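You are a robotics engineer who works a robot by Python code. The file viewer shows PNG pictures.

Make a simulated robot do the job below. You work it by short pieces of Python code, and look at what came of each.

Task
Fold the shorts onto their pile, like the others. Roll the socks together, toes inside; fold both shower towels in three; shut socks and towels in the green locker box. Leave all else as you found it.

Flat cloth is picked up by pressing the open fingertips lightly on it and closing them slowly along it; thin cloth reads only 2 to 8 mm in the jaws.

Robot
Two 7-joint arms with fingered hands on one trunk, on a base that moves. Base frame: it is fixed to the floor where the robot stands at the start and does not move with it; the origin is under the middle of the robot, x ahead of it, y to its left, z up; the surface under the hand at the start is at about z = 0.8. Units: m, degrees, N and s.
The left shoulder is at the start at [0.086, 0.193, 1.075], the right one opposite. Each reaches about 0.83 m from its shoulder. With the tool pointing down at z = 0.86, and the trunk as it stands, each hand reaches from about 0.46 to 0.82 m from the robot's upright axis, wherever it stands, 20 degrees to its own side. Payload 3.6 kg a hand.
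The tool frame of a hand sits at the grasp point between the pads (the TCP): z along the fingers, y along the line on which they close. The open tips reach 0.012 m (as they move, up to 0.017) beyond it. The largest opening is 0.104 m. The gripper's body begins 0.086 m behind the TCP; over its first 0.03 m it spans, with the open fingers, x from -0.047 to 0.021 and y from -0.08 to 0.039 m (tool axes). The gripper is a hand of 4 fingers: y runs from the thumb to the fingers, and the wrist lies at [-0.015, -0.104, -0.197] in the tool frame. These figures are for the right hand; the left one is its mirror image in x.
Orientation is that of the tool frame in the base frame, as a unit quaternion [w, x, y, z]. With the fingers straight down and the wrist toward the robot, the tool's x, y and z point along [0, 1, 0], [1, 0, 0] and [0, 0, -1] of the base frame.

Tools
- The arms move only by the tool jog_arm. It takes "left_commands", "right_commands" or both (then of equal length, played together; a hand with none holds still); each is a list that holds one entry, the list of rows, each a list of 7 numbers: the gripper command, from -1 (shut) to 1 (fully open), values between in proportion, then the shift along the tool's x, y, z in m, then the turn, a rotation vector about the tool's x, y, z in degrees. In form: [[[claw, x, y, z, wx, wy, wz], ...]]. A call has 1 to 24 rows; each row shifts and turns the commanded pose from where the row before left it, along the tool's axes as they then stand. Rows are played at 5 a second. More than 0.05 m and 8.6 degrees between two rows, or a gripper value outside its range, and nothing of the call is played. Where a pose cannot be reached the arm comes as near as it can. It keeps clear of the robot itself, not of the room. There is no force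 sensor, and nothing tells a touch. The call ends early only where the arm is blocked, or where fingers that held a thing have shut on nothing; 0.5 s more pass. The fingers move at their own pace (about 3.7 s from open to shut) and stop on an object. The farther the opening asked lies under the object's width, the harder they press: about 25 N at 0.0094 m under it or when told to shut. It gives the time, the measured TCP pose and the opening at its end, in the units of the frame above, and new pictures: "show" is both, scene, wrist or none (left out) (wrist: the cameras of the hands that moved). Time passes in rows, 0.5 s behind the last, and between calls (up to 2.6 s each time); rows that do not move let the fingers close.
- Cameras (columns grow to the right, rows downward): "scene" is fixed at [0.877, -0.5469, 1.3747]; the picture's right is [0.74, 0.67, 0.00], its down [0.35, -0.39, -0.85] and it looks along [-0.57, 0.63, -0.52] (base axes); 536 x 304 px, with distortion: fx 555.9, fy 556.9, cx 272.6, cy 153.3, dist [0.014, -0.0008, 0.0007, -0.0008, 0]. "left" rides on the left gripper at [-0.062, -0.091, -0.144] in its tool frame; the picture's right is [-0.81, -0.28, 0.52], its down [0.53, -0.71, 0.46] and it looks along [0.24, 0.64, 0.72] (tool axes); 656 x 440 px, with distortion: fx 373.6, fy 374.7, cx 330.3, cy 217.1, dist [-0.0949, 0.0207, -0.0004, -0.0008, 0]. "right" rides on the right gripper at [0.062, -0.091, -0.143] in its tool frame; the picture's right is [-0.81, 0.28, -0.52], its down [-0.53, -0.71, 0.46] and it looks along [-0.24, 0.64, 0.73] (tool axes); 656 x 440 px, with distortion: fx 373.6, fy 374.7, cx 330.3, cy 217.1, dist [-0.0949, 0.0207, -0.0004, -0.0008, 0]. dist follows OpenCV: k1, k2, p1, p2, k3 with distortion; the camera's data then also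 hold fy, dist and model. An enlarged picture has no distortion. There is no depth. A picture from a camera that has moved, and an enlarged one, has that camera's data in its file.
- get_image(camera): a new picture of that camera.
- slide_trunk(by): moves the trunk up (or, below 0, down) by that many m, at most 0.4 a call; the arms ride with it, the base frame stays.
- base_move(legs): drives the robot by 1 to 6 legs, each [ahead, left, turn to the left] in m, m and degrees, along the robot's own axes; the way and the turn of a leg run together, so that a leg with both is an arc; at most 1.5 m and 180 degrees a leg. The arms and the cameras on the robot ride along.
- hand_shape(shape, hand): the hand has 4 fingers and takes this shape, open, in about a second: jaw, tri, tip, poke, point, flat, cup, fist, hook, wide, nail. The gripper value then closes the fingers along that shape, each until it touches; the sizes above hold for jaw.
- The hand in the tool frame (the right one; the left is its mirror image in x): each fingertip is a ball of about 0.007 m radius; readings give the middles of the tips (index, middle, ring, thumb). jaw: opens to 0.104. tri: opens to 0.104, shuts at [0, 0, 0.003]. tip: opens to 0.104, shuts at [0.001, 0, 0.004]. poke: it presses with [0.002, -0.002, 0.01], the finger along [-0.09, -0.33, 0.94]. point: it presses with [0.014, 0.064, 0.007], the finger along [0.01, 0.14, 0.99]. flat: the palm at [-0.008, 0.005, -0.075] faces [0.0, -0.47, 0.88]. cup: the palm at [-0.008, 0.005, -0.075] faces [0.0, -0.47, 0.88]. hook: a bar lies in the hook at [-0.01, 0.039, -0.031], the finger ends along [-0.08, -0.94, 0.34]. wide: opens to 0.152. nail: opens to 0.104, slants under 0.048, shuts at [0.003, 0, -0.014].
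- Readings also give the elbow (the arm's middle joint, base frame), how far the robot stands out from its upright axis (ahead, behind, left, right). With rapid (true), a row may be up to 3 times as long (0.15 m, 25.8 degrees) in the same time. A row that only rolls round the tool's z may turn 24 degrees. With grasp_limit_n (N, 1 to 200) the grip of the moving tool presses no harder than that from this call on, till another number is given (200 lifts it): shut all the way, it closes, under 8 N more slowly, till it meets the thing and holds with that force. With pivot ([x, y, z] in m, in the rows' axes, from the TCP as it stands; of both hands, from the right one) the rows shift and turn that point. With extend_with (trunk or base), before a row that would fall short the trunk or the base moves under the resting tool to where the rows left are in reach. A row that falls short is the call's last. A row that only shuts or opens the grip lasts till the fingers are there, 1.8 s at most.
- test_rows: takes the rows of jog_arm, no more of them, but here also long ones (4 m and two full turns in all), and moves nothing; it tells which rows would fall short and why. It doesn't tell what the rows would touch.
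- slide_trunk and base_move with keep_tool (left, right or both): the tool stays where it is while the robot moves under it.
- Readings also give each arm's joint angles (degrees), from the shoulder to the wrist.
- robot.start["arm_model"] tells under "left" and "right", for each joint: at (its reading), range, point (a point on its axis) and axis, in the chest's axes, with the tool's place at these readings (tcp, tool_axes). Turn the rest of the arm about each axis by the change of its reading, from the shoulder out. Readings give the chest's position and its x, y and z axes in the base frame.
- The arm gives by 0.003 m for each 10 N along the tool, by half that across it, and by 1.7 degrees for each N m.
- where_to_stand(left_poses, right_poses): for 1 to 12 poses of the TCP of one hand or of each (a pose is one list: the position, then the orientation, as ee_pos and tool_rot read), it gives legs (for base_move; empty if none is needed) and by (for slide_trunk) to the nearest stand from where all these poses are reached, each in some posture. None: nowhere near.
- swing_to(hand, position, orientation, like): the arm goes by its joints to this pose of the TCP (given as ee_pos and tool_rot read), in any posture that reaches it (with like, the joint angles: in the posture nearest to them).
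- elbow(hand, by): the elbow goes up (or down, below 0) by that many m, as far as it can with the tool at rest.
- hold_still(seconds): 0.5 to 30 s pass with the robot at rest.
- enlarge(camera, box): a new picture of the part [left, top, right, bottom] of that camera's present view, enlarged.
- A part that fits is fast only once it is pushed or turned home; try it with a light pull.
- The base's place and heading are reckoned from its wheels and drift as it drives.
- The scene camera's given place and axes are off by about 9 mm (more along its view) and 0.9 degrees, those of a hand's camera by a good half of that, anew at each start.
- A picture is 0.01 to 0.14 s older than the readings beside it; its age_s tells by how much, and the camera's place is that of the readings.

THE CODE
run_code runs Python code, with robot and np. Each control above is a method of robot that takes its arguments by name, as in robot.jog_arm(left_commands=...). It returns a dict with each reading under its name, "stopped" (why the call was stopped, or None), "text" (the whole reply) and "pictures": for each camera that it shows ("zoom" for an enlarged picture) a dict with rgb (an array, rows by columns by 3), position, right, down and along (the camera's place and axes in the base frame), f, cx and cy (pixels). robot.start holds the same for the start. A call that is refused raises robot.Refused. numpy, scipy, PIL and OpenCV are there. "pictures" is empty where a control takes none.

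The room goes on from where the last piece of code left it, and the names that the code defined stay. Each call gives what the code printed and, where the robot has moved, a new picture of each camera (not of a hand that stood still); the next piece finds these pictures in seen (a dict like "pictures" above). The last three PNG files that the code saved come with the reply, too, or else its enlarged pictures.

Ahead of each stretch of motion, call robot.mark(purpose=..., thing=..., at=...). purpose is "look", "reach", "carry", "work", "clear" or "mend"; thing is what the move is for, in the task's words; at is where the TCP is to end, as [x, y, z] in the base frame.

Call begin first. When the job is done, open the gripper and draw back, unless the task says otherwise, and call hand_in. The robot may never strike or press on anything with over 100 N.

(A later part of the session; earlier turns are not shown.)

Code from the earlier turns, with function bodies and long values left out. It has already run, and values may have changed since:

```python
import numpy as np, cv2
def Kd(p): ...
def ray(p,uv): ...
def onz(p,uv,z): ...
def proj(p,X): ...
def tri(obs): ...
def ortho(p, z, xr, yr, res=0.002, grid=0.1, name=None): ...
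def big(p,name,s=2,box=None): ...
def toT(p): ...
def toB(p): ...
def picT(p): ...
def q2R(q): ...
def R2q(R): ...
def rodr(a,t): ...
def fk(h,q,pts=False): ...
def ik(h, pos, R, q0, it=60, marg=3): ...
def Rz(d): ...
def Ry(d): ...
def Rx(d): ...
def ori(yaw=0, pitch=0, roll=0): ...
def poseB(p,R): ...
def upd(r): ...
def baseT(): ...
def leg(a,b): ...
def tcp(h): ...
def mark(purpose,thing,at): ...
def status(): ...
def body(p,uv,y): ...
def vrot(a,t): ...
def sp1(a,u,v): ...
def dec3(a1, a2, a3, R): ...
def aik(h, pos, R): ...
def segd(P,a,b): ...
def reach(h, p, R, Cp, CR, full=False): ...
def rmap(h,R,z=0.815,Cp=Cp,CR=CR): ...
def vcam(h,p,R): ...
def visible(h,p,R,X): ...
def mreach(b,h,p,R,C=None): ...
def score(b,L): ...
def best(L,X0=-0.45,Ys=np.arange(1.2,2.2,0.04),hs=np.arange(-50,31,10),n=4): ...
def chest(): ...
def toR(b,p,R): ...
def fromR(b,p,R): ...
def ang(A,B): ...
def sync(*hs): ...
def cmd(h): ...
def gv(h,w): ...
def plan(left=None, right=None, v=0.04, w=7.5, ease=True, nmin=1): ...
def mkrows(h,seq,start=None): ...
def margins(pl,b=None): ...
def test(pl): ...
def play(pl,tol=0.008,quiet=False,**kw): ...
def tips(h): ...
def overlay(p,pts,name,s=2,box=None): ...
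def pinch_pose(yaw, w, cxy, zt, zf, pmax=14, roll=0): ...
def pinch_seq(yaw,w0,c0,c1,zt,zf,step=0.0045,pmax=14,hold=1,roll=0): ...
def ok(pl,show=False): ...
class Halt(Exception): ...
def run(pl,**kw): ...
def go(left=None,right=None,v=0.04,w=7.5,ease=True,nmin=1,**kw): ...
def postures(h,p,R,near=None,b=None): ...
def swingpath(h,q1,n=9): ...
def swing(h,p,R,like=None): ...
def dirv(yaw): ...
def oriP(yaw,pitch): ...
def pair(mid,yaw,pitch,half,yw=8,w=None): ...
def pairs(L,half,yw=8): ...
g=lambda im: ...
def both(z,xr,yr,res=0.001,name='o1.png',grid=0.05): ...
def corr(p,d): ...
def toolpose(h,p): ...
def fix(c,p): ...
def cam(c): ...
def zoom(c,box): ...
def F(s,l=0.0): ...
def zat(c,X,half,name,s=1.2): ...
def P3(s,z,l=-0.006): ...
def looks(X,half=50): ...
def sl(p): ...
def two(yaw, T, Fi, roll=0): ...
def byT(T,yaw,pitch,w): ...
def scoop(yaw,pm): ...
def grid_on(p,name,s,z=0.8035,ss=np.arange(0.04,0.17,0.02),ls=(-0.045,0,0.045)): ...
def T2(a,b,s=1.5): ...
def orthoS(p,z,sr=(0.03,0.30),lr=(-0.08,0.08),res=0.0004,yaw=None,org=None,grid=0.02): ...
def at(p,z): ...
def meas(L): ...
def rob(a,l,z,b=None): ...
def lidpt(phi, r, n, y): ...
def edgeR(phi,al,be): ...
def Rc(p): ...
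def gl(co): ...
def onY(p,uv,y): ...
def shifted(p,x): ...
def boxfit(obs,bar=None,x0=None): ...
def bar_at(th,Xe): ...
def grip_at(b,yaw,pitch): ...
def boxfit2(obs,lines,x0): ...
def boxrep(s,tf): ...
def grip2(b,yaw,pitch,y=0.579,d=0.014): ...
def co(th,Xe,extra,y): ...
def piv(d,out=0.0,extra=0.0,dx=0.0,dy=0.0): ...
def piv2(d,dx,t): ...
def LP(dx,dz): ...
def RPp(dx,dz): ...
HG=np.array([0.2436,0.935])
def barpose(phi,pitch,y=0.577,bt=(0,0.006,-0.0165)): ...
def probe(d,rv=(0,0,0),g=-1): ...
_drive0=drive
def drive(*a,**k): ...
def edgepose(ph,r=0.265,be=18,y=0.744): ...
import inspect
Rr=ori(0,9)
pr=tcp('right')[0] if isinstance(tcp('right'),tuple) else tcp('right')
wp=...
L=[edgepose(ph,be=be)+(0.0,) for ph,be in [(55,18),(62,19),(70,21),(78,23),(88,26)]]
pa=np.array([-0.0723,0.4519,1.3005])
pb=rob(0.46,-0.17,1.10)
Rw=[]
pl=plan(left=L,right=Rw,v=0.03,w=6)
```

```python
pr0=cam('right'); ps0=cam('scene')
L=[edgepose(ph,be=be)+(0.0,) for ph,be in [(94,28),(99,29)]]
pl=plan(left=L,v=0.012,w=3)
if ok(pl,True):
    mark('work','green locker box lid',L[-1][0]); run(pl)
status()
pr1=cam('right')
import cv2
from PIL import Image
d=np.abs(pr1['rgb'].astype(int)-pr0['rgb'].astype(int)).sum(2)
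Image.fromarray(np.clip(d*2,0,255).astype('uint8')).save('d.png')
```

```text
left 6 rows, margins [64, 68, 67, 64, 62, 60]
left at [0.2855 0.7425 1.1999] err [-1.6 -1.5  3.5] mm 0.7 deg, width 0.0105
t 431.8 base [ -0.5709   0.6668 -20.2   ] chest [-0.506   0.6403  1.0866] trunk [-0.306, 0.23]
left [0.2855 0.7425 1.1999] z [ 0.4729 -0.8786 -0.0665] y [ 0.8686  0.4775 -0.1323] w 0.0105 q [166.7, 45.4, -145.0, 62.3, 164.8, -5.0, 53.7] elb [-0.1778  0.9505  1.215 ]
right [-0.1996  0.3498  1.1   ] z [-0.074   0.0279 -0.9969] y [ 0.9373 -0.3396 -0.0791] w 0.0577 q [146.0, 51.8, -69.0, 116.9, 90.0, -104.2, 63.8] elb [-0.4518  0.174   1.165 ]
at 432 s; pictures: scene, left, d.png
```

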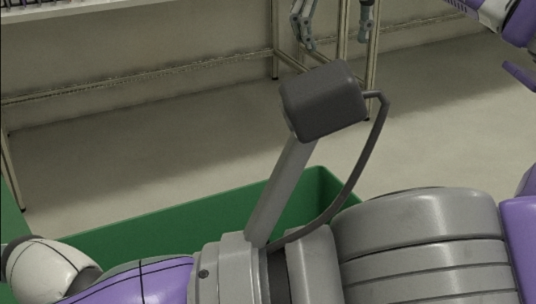

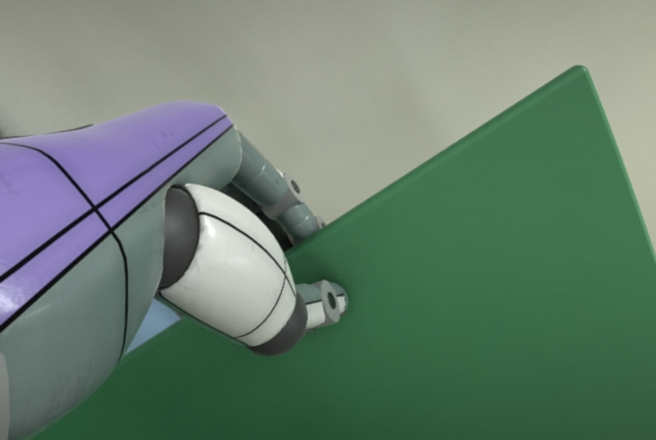

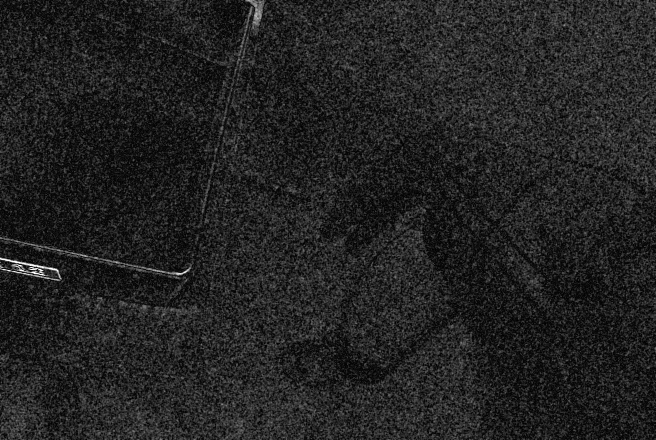

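```python
def flow(a,b,box):
    g=lambda p: cv2.GaussianBlur(cv2.cvtColor(p['rgb'],cv2.COLOR_RGB2GRAY).astype(np.float32),(0,0),1.0)[box[1]:box[3],box[0]:box[2]]
    W=np.eye(2,3,dtype=np.float32)
    try:
        cc,W=cv2.findTransformECC(g(a),g(b),W,cv2.MOTION_TRANSLATION,(3,100,1e-6),None,1)
        return np.round(W[:,2],2),round(cc,3)
    except Exception as e: return None
ps1=cam('scene')
print('label',flow(pr0,pr1,(0,250,70,295)))
print('corner top',flow(pr0,pr1,(160,250,205,290)))
print('corner bottom',flow(pr0,pr1,(140,290,195,320)))
print('table corner',flow(pr0,pr1,(170,355,215,395)))
print('back corner',flow(pr0,pr1,(225,0,262,30)))
print('scene FR',flow(ps0,ps1,(308,155,345,180)))
a=pr0['rgb'][220:340,0:240]; b=pr1['rgb'][220:340,0:240]
Image.fromarray(np.vstack([a,b])).resize((960,960),Image.BICUBIC).save('d.png')
```

```text
label (array([ 0.29, -0.83], dtype=float32), 0.987)
corner top (array([ 0.05, -1.39], dtype=float32), 0.918)
corner bottom (array([ 0.35, -1.27], dtype=float32), 0.941)
table corner (array([-0.2 ,  0.08], dtype=float32), 0.789)
back corner (array([-1.74, -0.25], dtype=float32), 0.956)
scene FR (array([-0.5 ,  0.66], dtype=float32), 0.97)
at 432 s; pictures: d.png
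```

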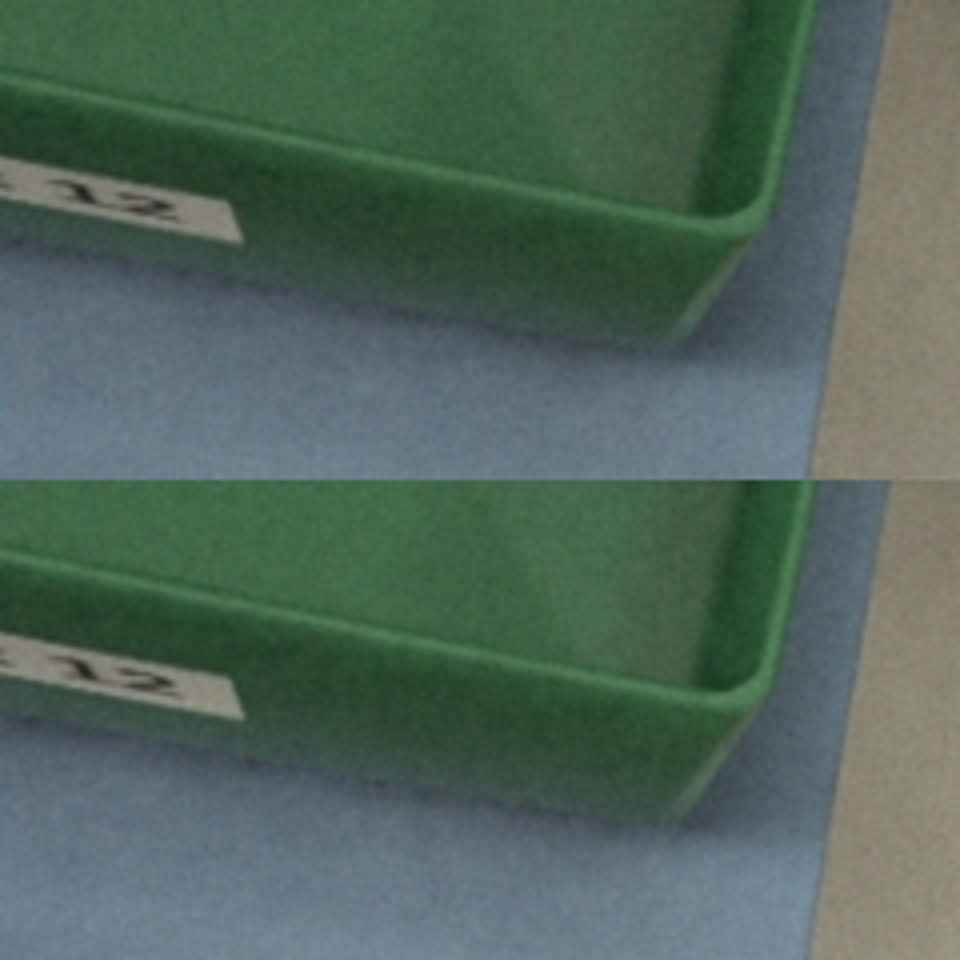

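```python
pl0=cam('left')
p,R=edgepose(102.5,be=29); p=p+np.array([0,0,0.003])
pl=plan(left=[(p,R,0.05)],v=0.003,nmin=7)
if ok(pl,True):
    mark('work','green locker box lid',p); run(pl)
status(); print(tips('left'))
```

```text
left 10 rows, margins [59, 58, 57, 56, 55, 54, 53, 52, 51, 50]
left at [0.3029 0.7441 1.1966] err [-0.   0.1  0.3] mm 0.1 deg, width 0.0503
t 435.0 base [ -0.5709   0.6668 -20.2   ] chest [-0.5062  0.6416  1.0874] trunk [-0.306, 0.23]
left [0.3029 0.7441 1.1966] z [ 0.4743 -0.8742 -0.104 ] y [ 0.8532  0.4856 -0.1906] w 0.0503 q [160.3, 43.8, -136.3, 52.8, 145.2, -13.9, 71.0] elb [-0.1629  0.9357  1.201 ]
right [-0.1991  0.3514  1.1002] z [-0.076   0.0279 -0.9967] y [ 0.9371 -0.3395 -0.0809] w 0.0577 q [145.9, 51.8, -69.1, 116.9, 89.9, -104.1, 63.9] elb [-0.4518  0.174   1.166 ]
[[0.3327 0.7565 1.1956]
 [0.3297 0.7559 1.1789]
 [0.3254 0.7599 1.1631]
 [0.2764 0.7252 1.2024]]
at 435 s; pictures: scene, left
```

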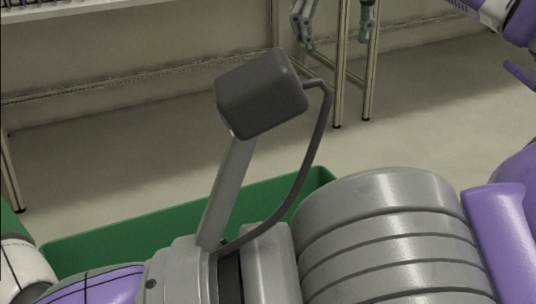

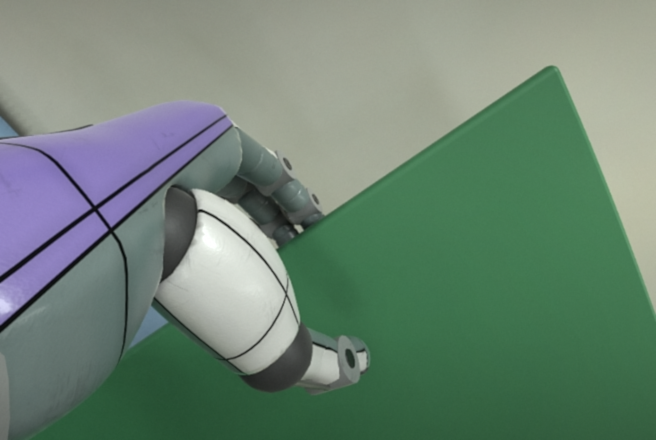

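```python
pl1=cam('left')
def lidang(p,uv,y=0.766):
    q=onY(p,uv,y); d=q[[0,2]]-HG; return np.round(q,4),round(np.degrees(np.arctan2(d[1],-d[0])),1),round(np.linalg.norm(d),4)
print(lidang(pl0,(581,66)),lidang(pl1,(553,66)))
print(lidang(pl0,(400,177)),lidang(pl1,(400,166)))
def lidang_r(p,uv,r=0.41):
    best_=None
    for y in np.arange(0.72,0.81,0.001):
        a=lidang(p,uv,y)
        if best_ is None or abs(a[2]-r)<abs(best_[2]-r): best_=a
    return best_
print(lidang_r(pl0,(581,66)),lidang_r(pl1,(553,66)))
for t in tips('left'):
    d=t[[0,2]]-HG; print(np.degrees(np.arctan2(d[1],-d[0])),np.linalg.norm(d))
zoom('left',(250,130,410,290))
```

```text
(array([0.2989, 0.766 , 1.3336]), np.float64(97.9), np.float64(0.4024)) (array([0.3448, 0.766 , 1.3247]), np.float64(104.6), np.float64(0.4026))
(array([0.2934, 0.766 , 1.2565]), np.float64(98.8), np.float64(0.3253)) (array([0.3297, 0.766 , 1.2513]), np.float64(105.2), np.float64(0.3278))
(array([0.315 , 0.76  , 1.3391]), np.float64(100.0), np.float64(0.4103)) (array([0.3604, 0.761 , 1.3279]), np.float64(106.6), np.float64(0.4098))
108.88417374994668 0.27539498156766695
109.44093150668783 0.2586835024314922
109.72922147956328 0.2423074818323978
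96.98291974509965 0.2694300611046199
at 435 s; pictures: 825_zoom.png
```

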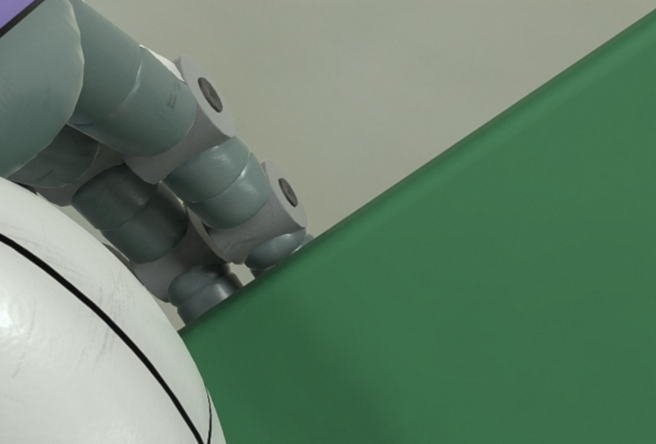

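```python
p,R=edgepose(108,be=25,y=0.738); p=p+np.array([0,0,0.003])
pl=plan(left=[(p,R,0.06)],v=0.005,nmin=6)
if ok(pl,True):
    mark('work','green locker box lid',p); run(pl)
status(); print(tips('left'))
for t in tips('left'):
    d=t[[0,2]]-HG; print(np.degrees(np.arctan2(d[1],-d[0])),np.linalg.norm(d))
pl2=cam('left')
```

```text
left 7 rows, margins [49, 45, 41, 37, 31, 24, 18]
left at [0.3272 0.738  1.1899] err [-0.2  0.   0.5] mm 0.2 deg, width 0.0581
t 436.8 base [ -0.5709   0.6668 -20.2   ] chest [-0.5062  0.6414  1.0879] trunk [-0.306, 0.23]
left [0.3272 0.738  1.1899] z [ 0.4015 -0.9071 -0.1267] y [ 0.8629  0.421  -0.2798] w 0.0581 q [144.2, 34.0, -111.5, 20.8, 146.4, -36.6, 56.7] elb [-0.1285  0.8706  1.162 ]
right [-0.199   0.3512  1.1002] z [-0.076   0.0279 -0.9967] y [ 0.9371 -0.3395 -0.0809] w 0.0577 q [145.8, 51.8, -69.1, 117.0, 89.9, -104.0, 63.9] elb [-0.4518  0.174   1.166 ]
[[0.3626 0.7493 1.1845]
 [0.3572 0.7511 1.1681]
 [0.3506 0.7538 1.1524]
 [0.2956 0.719  1.2006]]
115.50316272644616 0.2764679234964752
115.98330412382836 0.2593078206487126
116.20203430315398 0.24226167690953504
101.072596486954 0.2706279257236839
at 437 s; pictures: scene, left
```

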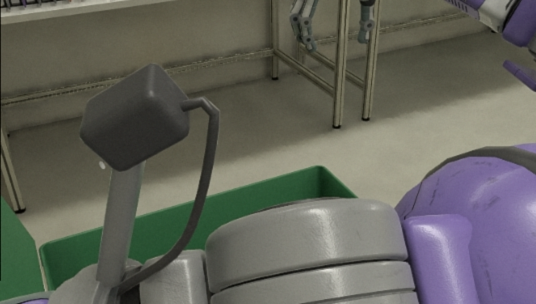

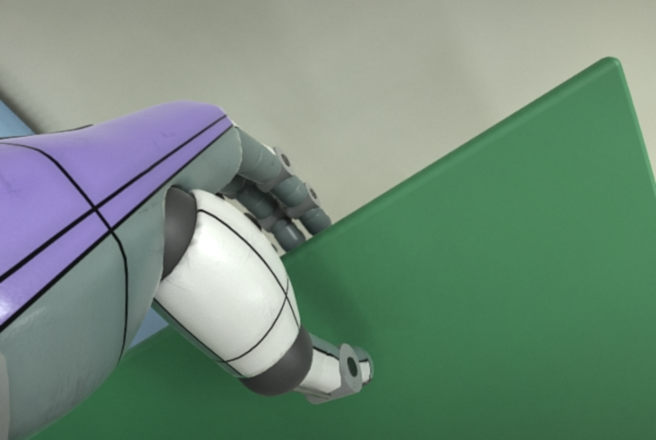

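```python
print(lidang(pl2,(612,57)),lidang_r(pl2,(612,57)),lidang(pl2,(400,183)))
```

```text
(array([0.3478, 0.766 , 1.3253]), np.float64(104.9), np.float64(0.404)) (array([0.3592, 0.761 , 1.3281]), np.float64(106.4), np.float64(0.4097)) (array([0.3308, 0.766 , 1.2479]), np.float64(105.6), np.float64(0.3248))
at 437 s; pictures: none, as the robot has not moved
```

```python
p,R=tcp('left')
for mid in [((0.10,0.84,1.16),ori(-55,45)),((0.08,0.84,1.16),ori(-45,35))]:
    wp=[(p+np.array([-0.004,0.075,0]),R,0.06),(np.array(mid[0]),mid[1],0.06),(rob(0.47,0.17,1.10),ori(-20,-5),0.06)]
    pl=plan(left=wp,v=0.045,w=8)
    if ok(pl,True):
        mark('clear','green locker box lid',wp[-1][0]); run(pl); break
status()
```

```text
left 24 rows, margins [-99, -99, -99, -99, 13, 25, 33, 40, 46, 52, 57, 55, 54, 53, 52, 50, 51, 44, 38, 33, 30, 28, 24, 19]
TEST: left hand would fall short: row 2 (row 2: the arm is stretched; short by 0.034 m and 0.0 degrees; another posture of the arm reaches the last pose; with extend_with the robot looks for a place from which the rows are in reach)
left fingertips at the last pose, as now bent (base frame): [[0.62, -0.184, 1.093], [0.633, -0.195, 1.093], [0.646, -0.206, 1.097], [0.673, -0.131, 1.101]]
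left 23 rows, margins [-99, -99, -99, -99, -99, 21, 31, 39, 47, 52, 53, 53, 54, 56, 54, 51, 46, 40, 35, 31, 29, 24, 19]
TEST: left hand would fall short: row 2 (row 2: the arm is stretched; short by 0.034 m and 0.0 degrees; another posture of the arm reaches the last pose; with extend_with the robot looks for a place from which the rows are in reach)
left fingertips at the last pose, as now bent (base frame): [[0.621, -0.184, 1.093], [0.634, -0.195, 1.093], [0.647, -0.207, 1.097], [0.674, -0.131, 1.101]]
t 436.8 base [ -0.5709   0.6668 -20.2   ] chest [-0.5062  0.6414  1.0879] trunk [-0.306, 0.23]
left [0.3272 0.738  1.1899] z [ 0.4015 -0.9071 -0.1267] y [ 0.8629  0.421  -0.2798] w 0.0581 q [144.2, 34.0, -111.5, 20.8, 146.4, -36.6, 56.7] elb [-0.1285  0.8706  1.162 ]
right [-0.199   0.3512  1.1002] z [-0.076   0.0279 -0.9967] y [ 0.9371 -0.3395 -0.0809] w 0.0577 q [145.8, 51.8, -69.1, 117.0, 89.9, -104.0, 63.9] elb [-0.4518  0.174   1.166 ]
at 437 s; pictures: scene
```

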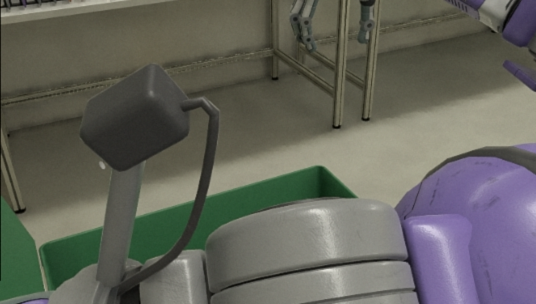

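```python
p,R=tcp('left')
wp=[(p+np.array([-0.027,0.038,0.004]),R,0.06),(p+np.array([-0.075,0.062,0.0]),R,0.06),(np.array([0.08,0.83,1.16]),ori(-45,35),0.06),(rob(0.47,0.17,1.10),ori(-20,-5),0.06)]
pl=plan(left=wp,v=0.045,w=8)
if ok(pl,True):
    mark('clear','green locker box lid',wp[-1][0]); run(pl)
status()
```

```text
left 23 rows, margins [29, 48, 57, 58, 60, 59, 61, 61, 60, 59, 58, 59, 58, 57, 54, 50, 46, 41, 36, 32, 29, 24, 19]
left at [-0.0716  0.6651  1.1004] err [-0.5  1.1  0.4] mm 0.1 deg, width 0.0581
t 442.0 base [ -0.5709   0.6669 -20.2   ] chest [-0.5064  0.6418  1.0885] trunk [-0.307, 0.23]
left [-0.0716  0.6651  1.1004] z [-0.0839  0.03   -0.996 ] y [ 0.9358 -0.3411 -0.0891] w 0.0581 q [152.5, 52.5, -78.9, 114.2, 91.7, -98.6, 61.7] elb [-0.1733  0.9702  1.184 ]
right [-0.1992  0.3516  1.1003] z [-0.076   0.0279 -0.9967] y [ 0.9371 -0.3395 -0.0809] w 0.0577 q [145.7, 51.9, -69.2, 117.1, 89.8, -103.9, 63.9] elb [-0.4518  0.174   1.167 ]
at 442 s; pictures: scene, left
```

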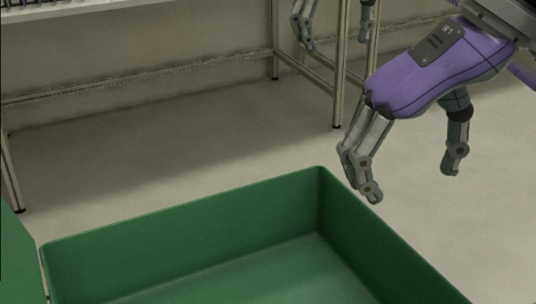

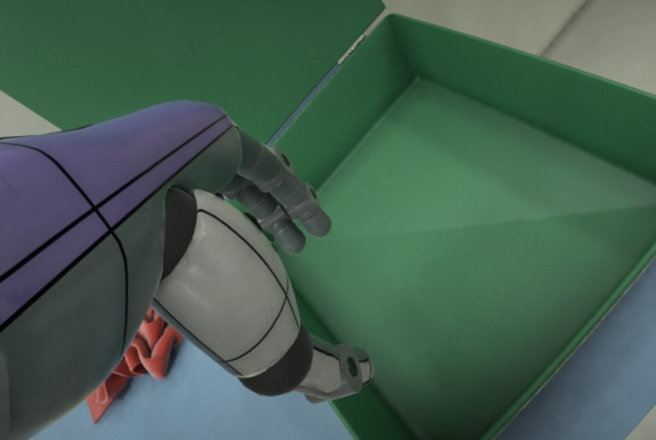

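```python
OPENREF={c:cam(c) for c in ('scene','left','right')}
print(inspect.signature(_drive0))
import dis
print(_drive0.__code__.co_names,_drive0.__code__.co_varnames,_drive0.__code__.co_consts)
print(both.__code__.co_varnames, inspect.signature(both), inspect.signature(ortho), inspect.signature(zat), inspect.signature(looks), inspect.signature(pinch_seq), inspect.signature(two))
r=robot.get_image(camera='left'); print({k:v for k,v in r.items() if k not in('pictures',)})
```

```text
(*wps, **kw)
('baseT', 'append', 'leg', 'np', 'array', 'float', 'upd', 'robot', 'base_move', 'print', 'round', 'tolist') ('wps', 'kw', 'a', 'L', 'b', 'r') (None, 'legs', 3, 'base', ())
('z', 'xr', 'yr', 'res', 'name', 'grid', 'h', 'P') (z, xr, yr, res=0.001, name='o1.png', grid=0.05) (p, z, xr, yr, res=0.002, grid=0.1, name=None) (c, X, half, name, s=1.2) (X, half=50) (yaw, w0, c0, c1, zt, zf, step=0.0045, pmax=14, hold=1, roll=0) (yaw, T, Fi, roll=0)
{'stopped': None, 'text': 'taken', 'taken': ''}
at 442 s; pictures: none, as the robot has not moved
```

```python
mark('reach','shower towels',rob(0.47,0,1.10,(-0.62,3.13,0)))
drive((-0.62,1.85,0),(-0.62,3.13,0))
status()
both(0.80,(-0.35,0.6),(2.5,3.8),0.0015,'o1.png',0.1)
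```

```text
legs [[-0.257, 1.162, 20.2], [0.0, 1.28, 0.0]] base [-0.6383  3.0938  1.6   ]
t 463.5 base [-0.6383  3.0938  1.6   ] chest [-0.5735  3.0977  1.0885] trunk [-0.307, 0.229]
left [-0.1778  3.2801  1.1004] z [-0.0886 -0.0046 -0.9961] y [ 0.9957  0.0251 -0.0887] w 0.0581 q [152.4, 52.6, -78.9, 114.2, 91.7, -98.5, 61.5] elb [-0.3852  3.5259  1.184 ]
right [-0.1808  2.9413  1.1004] z [-0.0807 -0.0033 -0.9967] y [ 0.9962  0.0315 -0.0808] w 0.0577 q [145.7, 51.9, -69.2, 117.1, 89.8, -103.9, 63.9] elb [-0.3504  2.6819  1.167 ]
at 463 s; pictures: scene, right, left, o1.png
```

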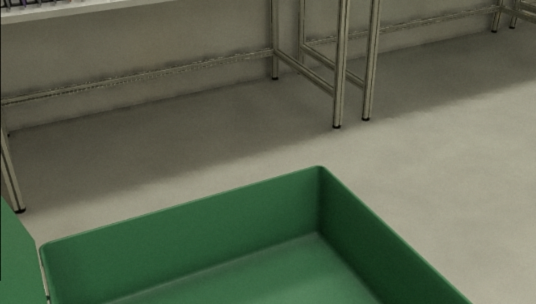

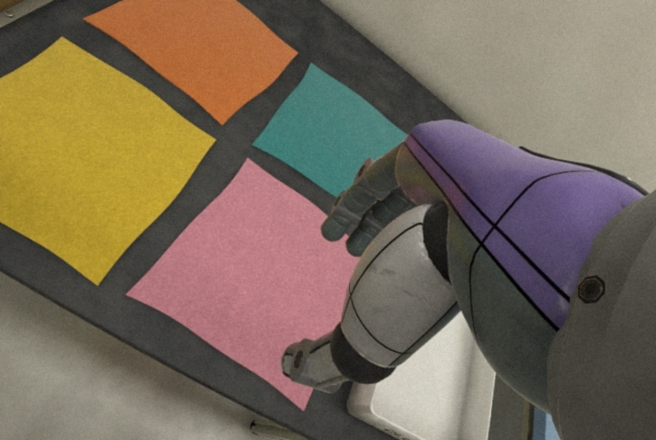

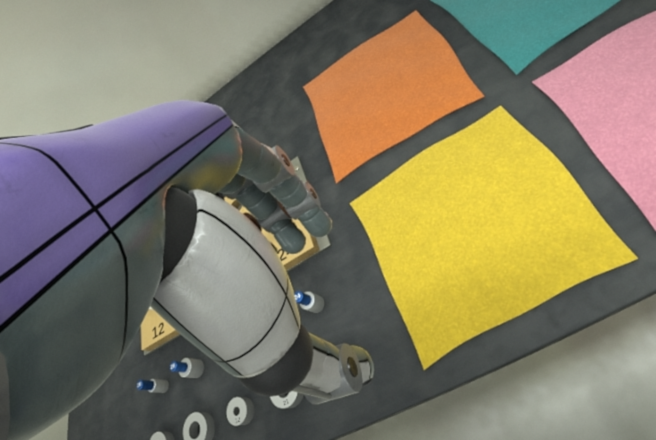

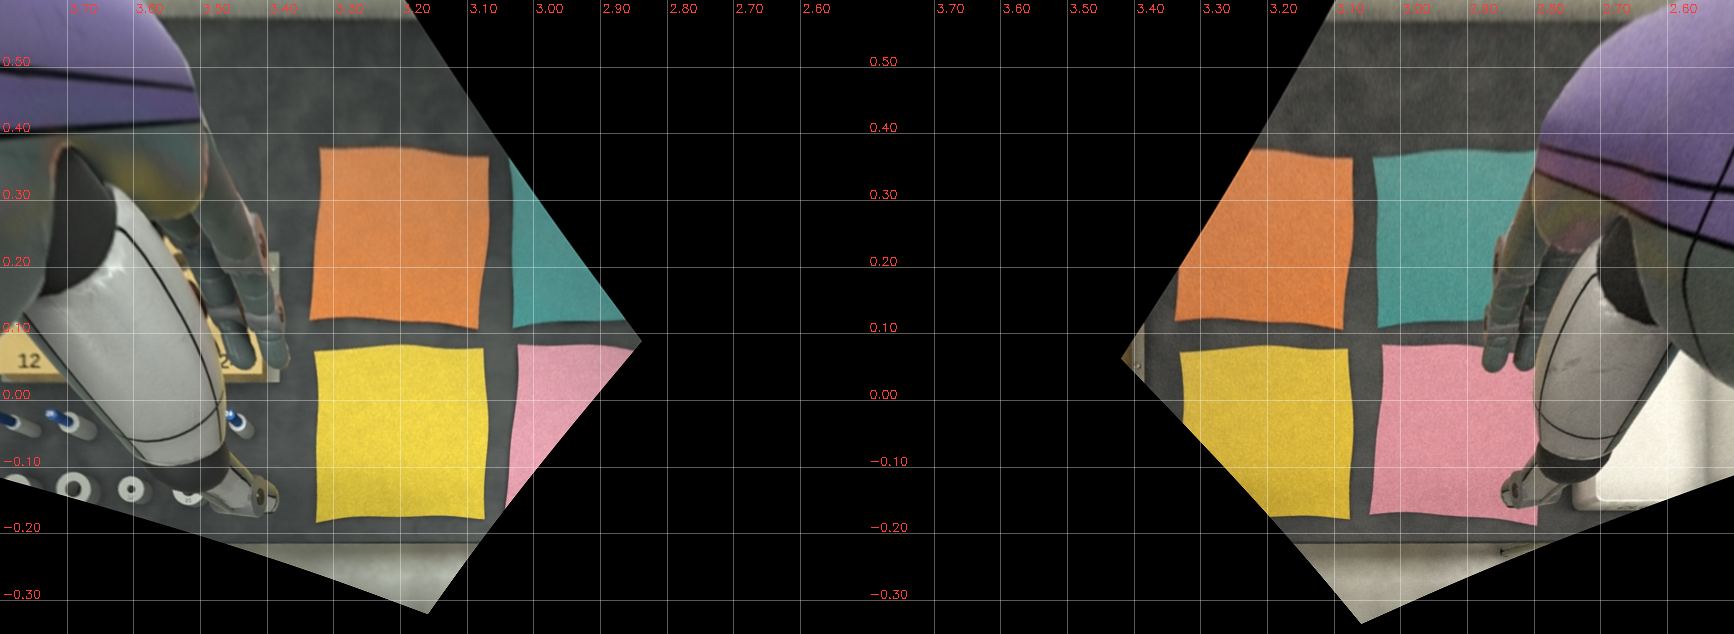

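```python
import os,glob
print(os.getcwd()); fs=sorted(glob.glob('*.png'),key=os.path.getmtime); print(len(fs),fs[:60])
def ispic(v): return isinstance(v,dict) and 'rgb' in v
PICS={}
for k,v in list(globals().items()):
    if ispic(v): PICS[k]=v
    elif isinstance(v,dict) and k not in('PICS',):
        for k2,v2 in v.items():
            if ispic(v2): PICS[f'{k}[{k2}]']=v2
    elif isinstance(v,(list,tuple)):
        for i,v2 in enumerate(v):
            if ispic(v2): PICS[f'{k}[{i}]']=v2
for k,v in robot.start['pictures'].items(): PICS['start_'+k]=v
for k,v in PICS.items(): print(k,v['rgb'].shape,np.round(toT(np.array(v['position'])),2),np.round(toT(np.array(v['along'])),2))
```

```text
-0.52]
seen[right] (440, 656, 3) [-0.26  3.    1.25] [ 0.59 -0.22 -0.77]
seen[left] (440, 656, 3) [-0.25  3.22  1.25] [ 0.57  0.26 -0.78]
S0[scene] (304, 536, 3) [0.21 1.01 1.37] [-0.4  -0.76 -0.52]
S0[right] (440, 656, 3) [0.19 0.43 1.21] [ 0.01  0.69 -0.72]
S0[left] (440, 656, 3) [-0.12  0.43  1.25] [-0.45  0.52 -0.72]
zl (444, 656, 3) [-0.12  0.43  1.25] [-0.45  0.52 -0.72]
zr (444, 656, 3) [-0.62 -0.37  1.19] [-0.57  0.37 -0.73]
zs (306, 536, 3) [0.21 1.01 1.37] [-0.4  -0.76 -0.52]
P[scene] (304, 536, 3) [-1.02 -0.14  1.37] [ 0.85 -0.12 -0.52]
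P[right] (440, 656, 3) [-0.47  0.03  1.21] [-0.65 -0.23 -0.72]
P[left] (440, 656, 3) [-0.36 -0.26  1.25] [-0.34 -0.6  -0.72]
q (440, 656, 3) [-0.51 -0.37  1.23] [-0.24  0.51 -0.82]
A1[scene] (304, 536, 3) [-1.02 -0.14  1.37] [ 0.85 -0.12 -0.52]
A1[right] (440, 656, 3) [-0.18 -0.44  1.21] [-0.65  0.22 -0.72]
A1[left] (440, 656, 3) [-0.27 -0.73  1.25] [-0.63 -0.27 -0.72]
z1 (306, 536, 3) [-1.02 -0.14  1.37] [ 0.85 -0.12 -0.52]
z2 (444, 656, 3) [-0.18 -0.44  1.21] [-0.65  0.22 -0.72]
z3 (444, 656, 3) [-0.27 -0.73  1.25] [-0.63 -0.27 -0.72]
A2[scene] (304, 536, 3) [-1.02 -0.14  1.37] [ 0.85 -0.12 -0.52]
A2[right] (440, 656, 3) [-1.37 -0.67  1.21] [-0.47  0.51 -0.72]
A2[left] (440, 656, 3) [-1.59 -0.89  1.25] [-0.69  0.07 -0.72]
zp1 (444, 656, 3) [-1.59 -0.89  1.25] [-0.69  0.07 -0.72]
zp2 (444, 656, 3) [-1.37 -0.67  1.21] [-0.47  0.51 -0.72]
zp3 (444, 656, 3) [-1.59 -0.89  1.25] [-0.69  0.07 -0.72]
zt (444, 656, 3) [-1.59 -0.89  1.25] [-0.69  0.07 -0.72]
pl_ (440, 656, 3) [-0.77 -0.35  1.1 ] [0.2  0.91 0.37]
pr_ (440, 656, 3) [-0.57 -0.3   1.36] [-0.04  0.78 -0.63]
A3[scene] (304, 536, 3) [-1.02 -0.14  1.37] [ 0.85 -0.12 -0.52]
A3[right] (440, 656, 3) [-1.2  -0.4   1.21] [-0.4   0.56 -0.72]
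A3[left] (440, 656, 3) [-1.44 -0.59  1.25] [-0.67  0.15 -0.72]
A4[scene] (304, 536, 3) [-1.02 -0.14  1.37] [ 0.85 -0.12 -0.52]
A4[right] (440, 656, 3) [-1.32 -0.23  1.02] [-0.68  0.09 -0.72]
A4[left] (440, 656, 3) [-1.24 -0.64  1.02] [ 0.5   0.47 -0.73]
B[left] (440, 656, 3) [-1.25 -0.65  0.96] [ 0.5   0.47 -0.73]
B[right] (440, 656, 3) [-1.34 -0.23  0.96] [-0.68  0.09 -0.72]
A5[scene] (304, 536, 3) [-1.02 -0.14  1.37] [ 0.85 -0.12 -0.52]
A5[right] (440, 656, 3) [-1.67 -0.39  0.97] [-0.53  0.33 -0.78]
A5[left] (440, 656, 3) [-1.82 -0.85  0.91] [ 0.79  0.55 -0.27]
A6[scene] (304, 536, 3) [-1.02 -0.14  1.37] [ 0.85 -0.12 -0.52]
A6[right] (440, 656, 3) [-1.69 -0.42  1.05] [-0.59  0.32 -0.74]
A6[left] (440, 656, 3) [-1.88 -0.89  0.99] [ 0.7   0.6  -0.38]
A7[scene] (304, 536, 3) [-1.02 -0.14  1.37] [ 0.85 -0.12 -0.52]
A7[right] (440, 656, 3) [-1.35 -0.35  1.05] [-0.29  0.61 -0.74]
A7[left] (440, 656, 3) [-1.78 -0.63  0.99] [ 0.92  0.06 -0.38]
A8 (440, 656, 3) [-1.6  -0.38  1.08] [-0.17  0.67 -0.73]
A9[scene] (304, 536, 3) [-1.02 -0.14  1.37] [ 0.85 -0.12 -0.52]
A9[right] (440, 656, 3) [-1.62 -0.36  1.02] [-0.17  0.63 -0.75]
A9[left] (440, 656, 3) [-1.69 -0.39  1.02] [-0.28  0.59 -0.76]
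B0[left] (440, 656, 3) [-1.69 -0.38  0.96] [-0.28  0.61 -0.74]
B0[right] (440, 656, 3) [-1.63 -0.35  0.96] [-0.18  0.65 -0.74]
A10[scene] (304, 536, 3) [-1.02 -0.14  1.37] [ 0.85 -0.12 -0.52]
A10[right] (440, 656, 3) [-1.49 -0.73  1.09] [-0.24  0.76 -0.6 ]
A10[left] (440, 656, 3) [-1.56 -0.75  1.1 ] [-0.31  0.73 -0.61]
A11[scene] (304, 536, 3) [-1.02 -0.14  1.37] [ 0.85 -0.12 -0.52]
A11[right] (440, 656, 3) [-1.47 -0.78  1.13] [-0.19  0.66 -0.73]
A11[left] (440, 656, 3) [-1.6  -0.83  1.13] [-0.27  0.63 -0.73]
A12[scene] (304, 536, 3) [-1.02 -0.14  1.37] [ 0.85 -0.12 -0.52]
A12[right] (440, 656, 3) [-1.48 -0.85  1.24] [-0.1   0.72 -0.69]
A12[left] (440, 656, 3) [-1.56 -0.88  1.24] [-0.39  0.61 -0.69]
A13[scene] (304, 536, 3) [-1.02 -0.14  1.37] [ 0.85 -0.12 -0.52]
A13[right] (440, 656, 3) [-1.86 -0.9   1.24] [-0.17  0.71 -0.69]
A13[left] (440, 656, 3) [-1.95 -0.94  1.24] [-0.45  0.57 -0.69]
A14[scene] (304, 536, 3) [-1.02 -0.14  1.37] [ 0.85 -0.12 -0.52]
A14[right] (440, 656, 3) [-1.83 -0.86  1.17] [-0.16  0.67 -0.72]
A14[left] (440, 656, 3) [-1.91 -0.9   1.17] [-0.44  0.54 -0.72]
A15[left] (440, 656, 3) [-0.93 -0.54  1.17] [-0.54  0.43 -0.72]
A15[right] (440, 656, 3) [-0.85 -0.49  1.18] [-0.3   0.61 -0.73]
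zlT (444, 656, 3) [-0.36 -0.26  1.25] [-0.34 -0.6  -0.72]
zrT (444, 656, 3) [-0.47  0.03  1.21] [-0.65 -0.23 -0.72]
A16[left] (440, 656, 3) [-0.92 -0.6   1.01] [ 0.26  0.71 -0.66]
A16[right] (440, 656, 3) [-0.89 -0.24  1.05] [ 0.11  0.64 -0.76]
A17[left] (440, 656, 3) [-0.89 -0.56  0.99] [ 0.22  0.67 -0.71]
A17[right] (440, 656, 3) [-0.87 -0.29  1.  ] [ 0.06  0.7  -0.71]
A18[left] (440, 656, 3) [-1.05 -0.63  0.96] [ 0.18  0.74 -0.64]
A18[right] (440, 656, 3) [-1.05 -0.38  0.98] [-0.05  0.68 -0.73]
A19[left] (440, 656, 3) [-1.06 -0.65  1.02] [ 0.15  0.72 -0.67]
A19[right] (440, 656, 3) [-1.06 -0.36  1.  ] [-0.03  0.69 -0.72]
A20[left] (440, 656, 3) [-1.06 -0.64  0.94] [ 0.21  0.77 -0.6 ]
A20[right] (440, 656, 3) [-0.62 -0.34  1.19] [-0.64  0.25 -0.73]
A21[left] (440, 656, 3) [-1.06 -0.64  0.94] [ 0.21  0.77 -0.6 ]
A21[right] (440, 656, 3) [-1.04 -0.37  1.04] [-0.03  0.68 -0.73]
zr_ (444, 656, 3) [-0.57 -0.44  1.19] [-0.57  0.37 -0.73]
zl_ (444, 656, 3) [-1.04 -0.76  0.92] [ 0.27  0.88 -0.39]
A22[left] (440, 656, 3) [-1.   -0.55  1.05] [ 0.07  0.55 -0.83]
A22[right] (440, 656, 3) [-0.63 -0.35  1.19] [-0.6   0.32 -0.73]
A23[left] (440, 656, 3) [-1.05 -0.78  0.99] [ 0.23  0.81 -0.54]
A23[right] (440, 656, 3) [-0.63 -0.35  1.19] [-0.6   0.33 -0.73]
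A24[left] (440, 656, 3) [-1.02 -0.83  0.99] [ 0.29  0.79 -0.54]
A24[right] (440, 656, 3) [-0.57 -0.44  1.19] [-0.57  0.37 -0.73]
v2 (440, 656, 3) [-0.57 -0.44  1.19] [-0.57  0.37 -0.73]
cands[0] (440, 656, 3) [-0.27 -0.73  1.25] [-0.63 -0.27 -0.72]
cands[1] (440, 656, 3) [-0.18 -0.44  1.21] [-0.65  0.22 -0.72]
cands[2] (440, 656, 3) [-1.91 -0.9   1.17] [-0.44  0.54 -0.72]
cands[3] (440, 656, 3) [-1.6  -0.83  1.13] [-0.27  0.63 -0.73]
cands[4] (440, 656, 3) [-1.56 -0.75  1.1 ] [-0.31  0.73 -0.61]
cands[5] (440, 656, 3) [-0.12  0.43  1.25] [-0.45  0.52 -0.72]
REF[left] (440, 656, 3) [-0.98 -0.57  1.23] [-0.49  0.29 -0.82]
REF[right] (440, 656, 3) [-0.83 -0.47  1.25] [-0.08  0.55 -0.83]
REF[scene] (304, 536, 3) [-1.02 -0.14  1.37] [ 0.85 -0.12 -0.52]
zs1 (306, 536, 3) [-1.02 -0.14  1.37] [ 0.85 -0.12 -0.52]
zs2 (306, 536, 3) [-1.02 -0.14  1.37] [ 0.85 -0.12 -0.52]
S (304, 536, 3) [-1.02 -0.14  1.37] [ 0.85 -0.12 -0.52]
PB[left] (440, 656, 3) [-0.51 -0.37  1.23] [-0.24  0.51 -0.82]
PB[right] (440, 656, 3) [-0.34 -0.37  1.25] [ 0.24  0.5  -0.83]
PB[scene] (304, 536, 3) [-1.02 -0.14  1.37] [ 0.85 -0.12 -0.52]
Lc (440, 656, 3) [-0.51 -0.37  1.23] [-0.24  0.51 -0.82]
Sc (304, 536, 3) [-1.02 -0.14  1.37] [ 0.85 -0.12 -0.52]
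PL (440, 656, 3) [-0.51 -0.37  1.23] [-0.24  0.51 -0.82]
PR (440, 656, 3) [-0.34 -0.37  1.25] [ 0.24  0.5  -0.83]
PS (304, 536, 3) [-1.02 -0.14  1.37] [ 0.85 -0.12 -0.52]
PR2 (440, 656, 3) [-0.55 -0.42  1.16] [ 0.19  0.64 -0.75]
QL (440, 656, 3) [-0.86 -0.4   1.08] [0.2  0.91 0.37]
QR (440, 656, 3) [-0.56 -0.3   1.36] [-0.03  0.78 -0.63]
QS (304, 536, 3) [-1.02 -0.14  1.37] [ 0.85 -0.12 -0.52]
QS2 (304, 536, 3) [-1.   -0.13  1.37] [ 0.85 -0.1  -0.52]
ps (304, 536, 3) [-1.02 -0.14  1.37] [ 0.85 -0.12 -0.52]
pl0 (440, 656, 3) [-0.82 -0.14  1.28] [ 0.02  0.93 -0.38]
pr0 (440, 656, 3) [-0.32 -0.39  1.26] [ 0.23  0.58 -0.78]
ps0 (304, 536, 3) [-1.02 -0.14  1.37] [ 0.85 -0.12 -0.52]
pr1 (440, 656, 3) [-0.32 -0.39  1.26] [ 0.23  0.58 -0.78]
ps1 (304, 536, 3) [-1.02 -0.14  1.37] [ 0.85 -0.12 -0.52]
pl1 (440, 656, 3) [-0.83 -0.12  1.29] [ 0.02  0.9  -0.44]
pl2 (440, 656, 3) [-0.85 -0.08  1.29] [ 0.1   0.86 -0.51]
OPENREF[scene] (304, 536, 3) [-1.02 -0.14  1.37] [ 0.85 -0.12 -0.52]
OPENREF[left] (440, 656, 3) [-0.54 -0.37  1.25] [-0.25  0.57 -0.78]
OPENREF[right] (440, 656, 3) [-0.32 -0.39  1.26] [ 0.23  0.58 -0.78]
start_scene (304, 536, 3) [0.21 1.01 1.37] [-0.4  -0.76 -0.52]
start_right (440, 656, 3) [0.19 0.43 1.21] [ 0.01  0.69 -0.72]
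start_left (440, 656, 3) [-0.12  0.43  1.25] [-0.45  0.52 -0.72]
at 463 s; pictures: none, as the robot has not moved
```

```python
def sheet(keys,name,cols=2):
    ims=[]
    for k in keys:
        im=PICS[k]['rgb'].copy() if isinstance(k,str) else k['rgb'].copy()
        im=cv2.resize(im,(656,440),interpolation=cv2.INTER_CUBIC)
        if isinstance(k,str): cv2.putText(im,k,(5,20),cv2.FONT_HERSHEY_SIMPLEX,0.6,(255,0,0),2)
        ims.append(im)
    while len(ims)%cols: ims.append(np.zeros_like(ims[0]))
    Image.fromarray(np.vstack([np.hstack(ims[i:i+cols]) for i in range(0,len(ims),cols)])).save(name)
sheet(['start_left','start_right','P[left]','P[right]','A1[left]','A1[right]'],'a.png')
sheet(['A2[left]','A2[right]','zp1','zp2','zp3','zt'],'b.png')
sheet(['zl','zlT','zrT','z2','z3','REF[left]'],'c.png')
```

```text
at 463 s; pictures: a.png, b.png, c.png
```

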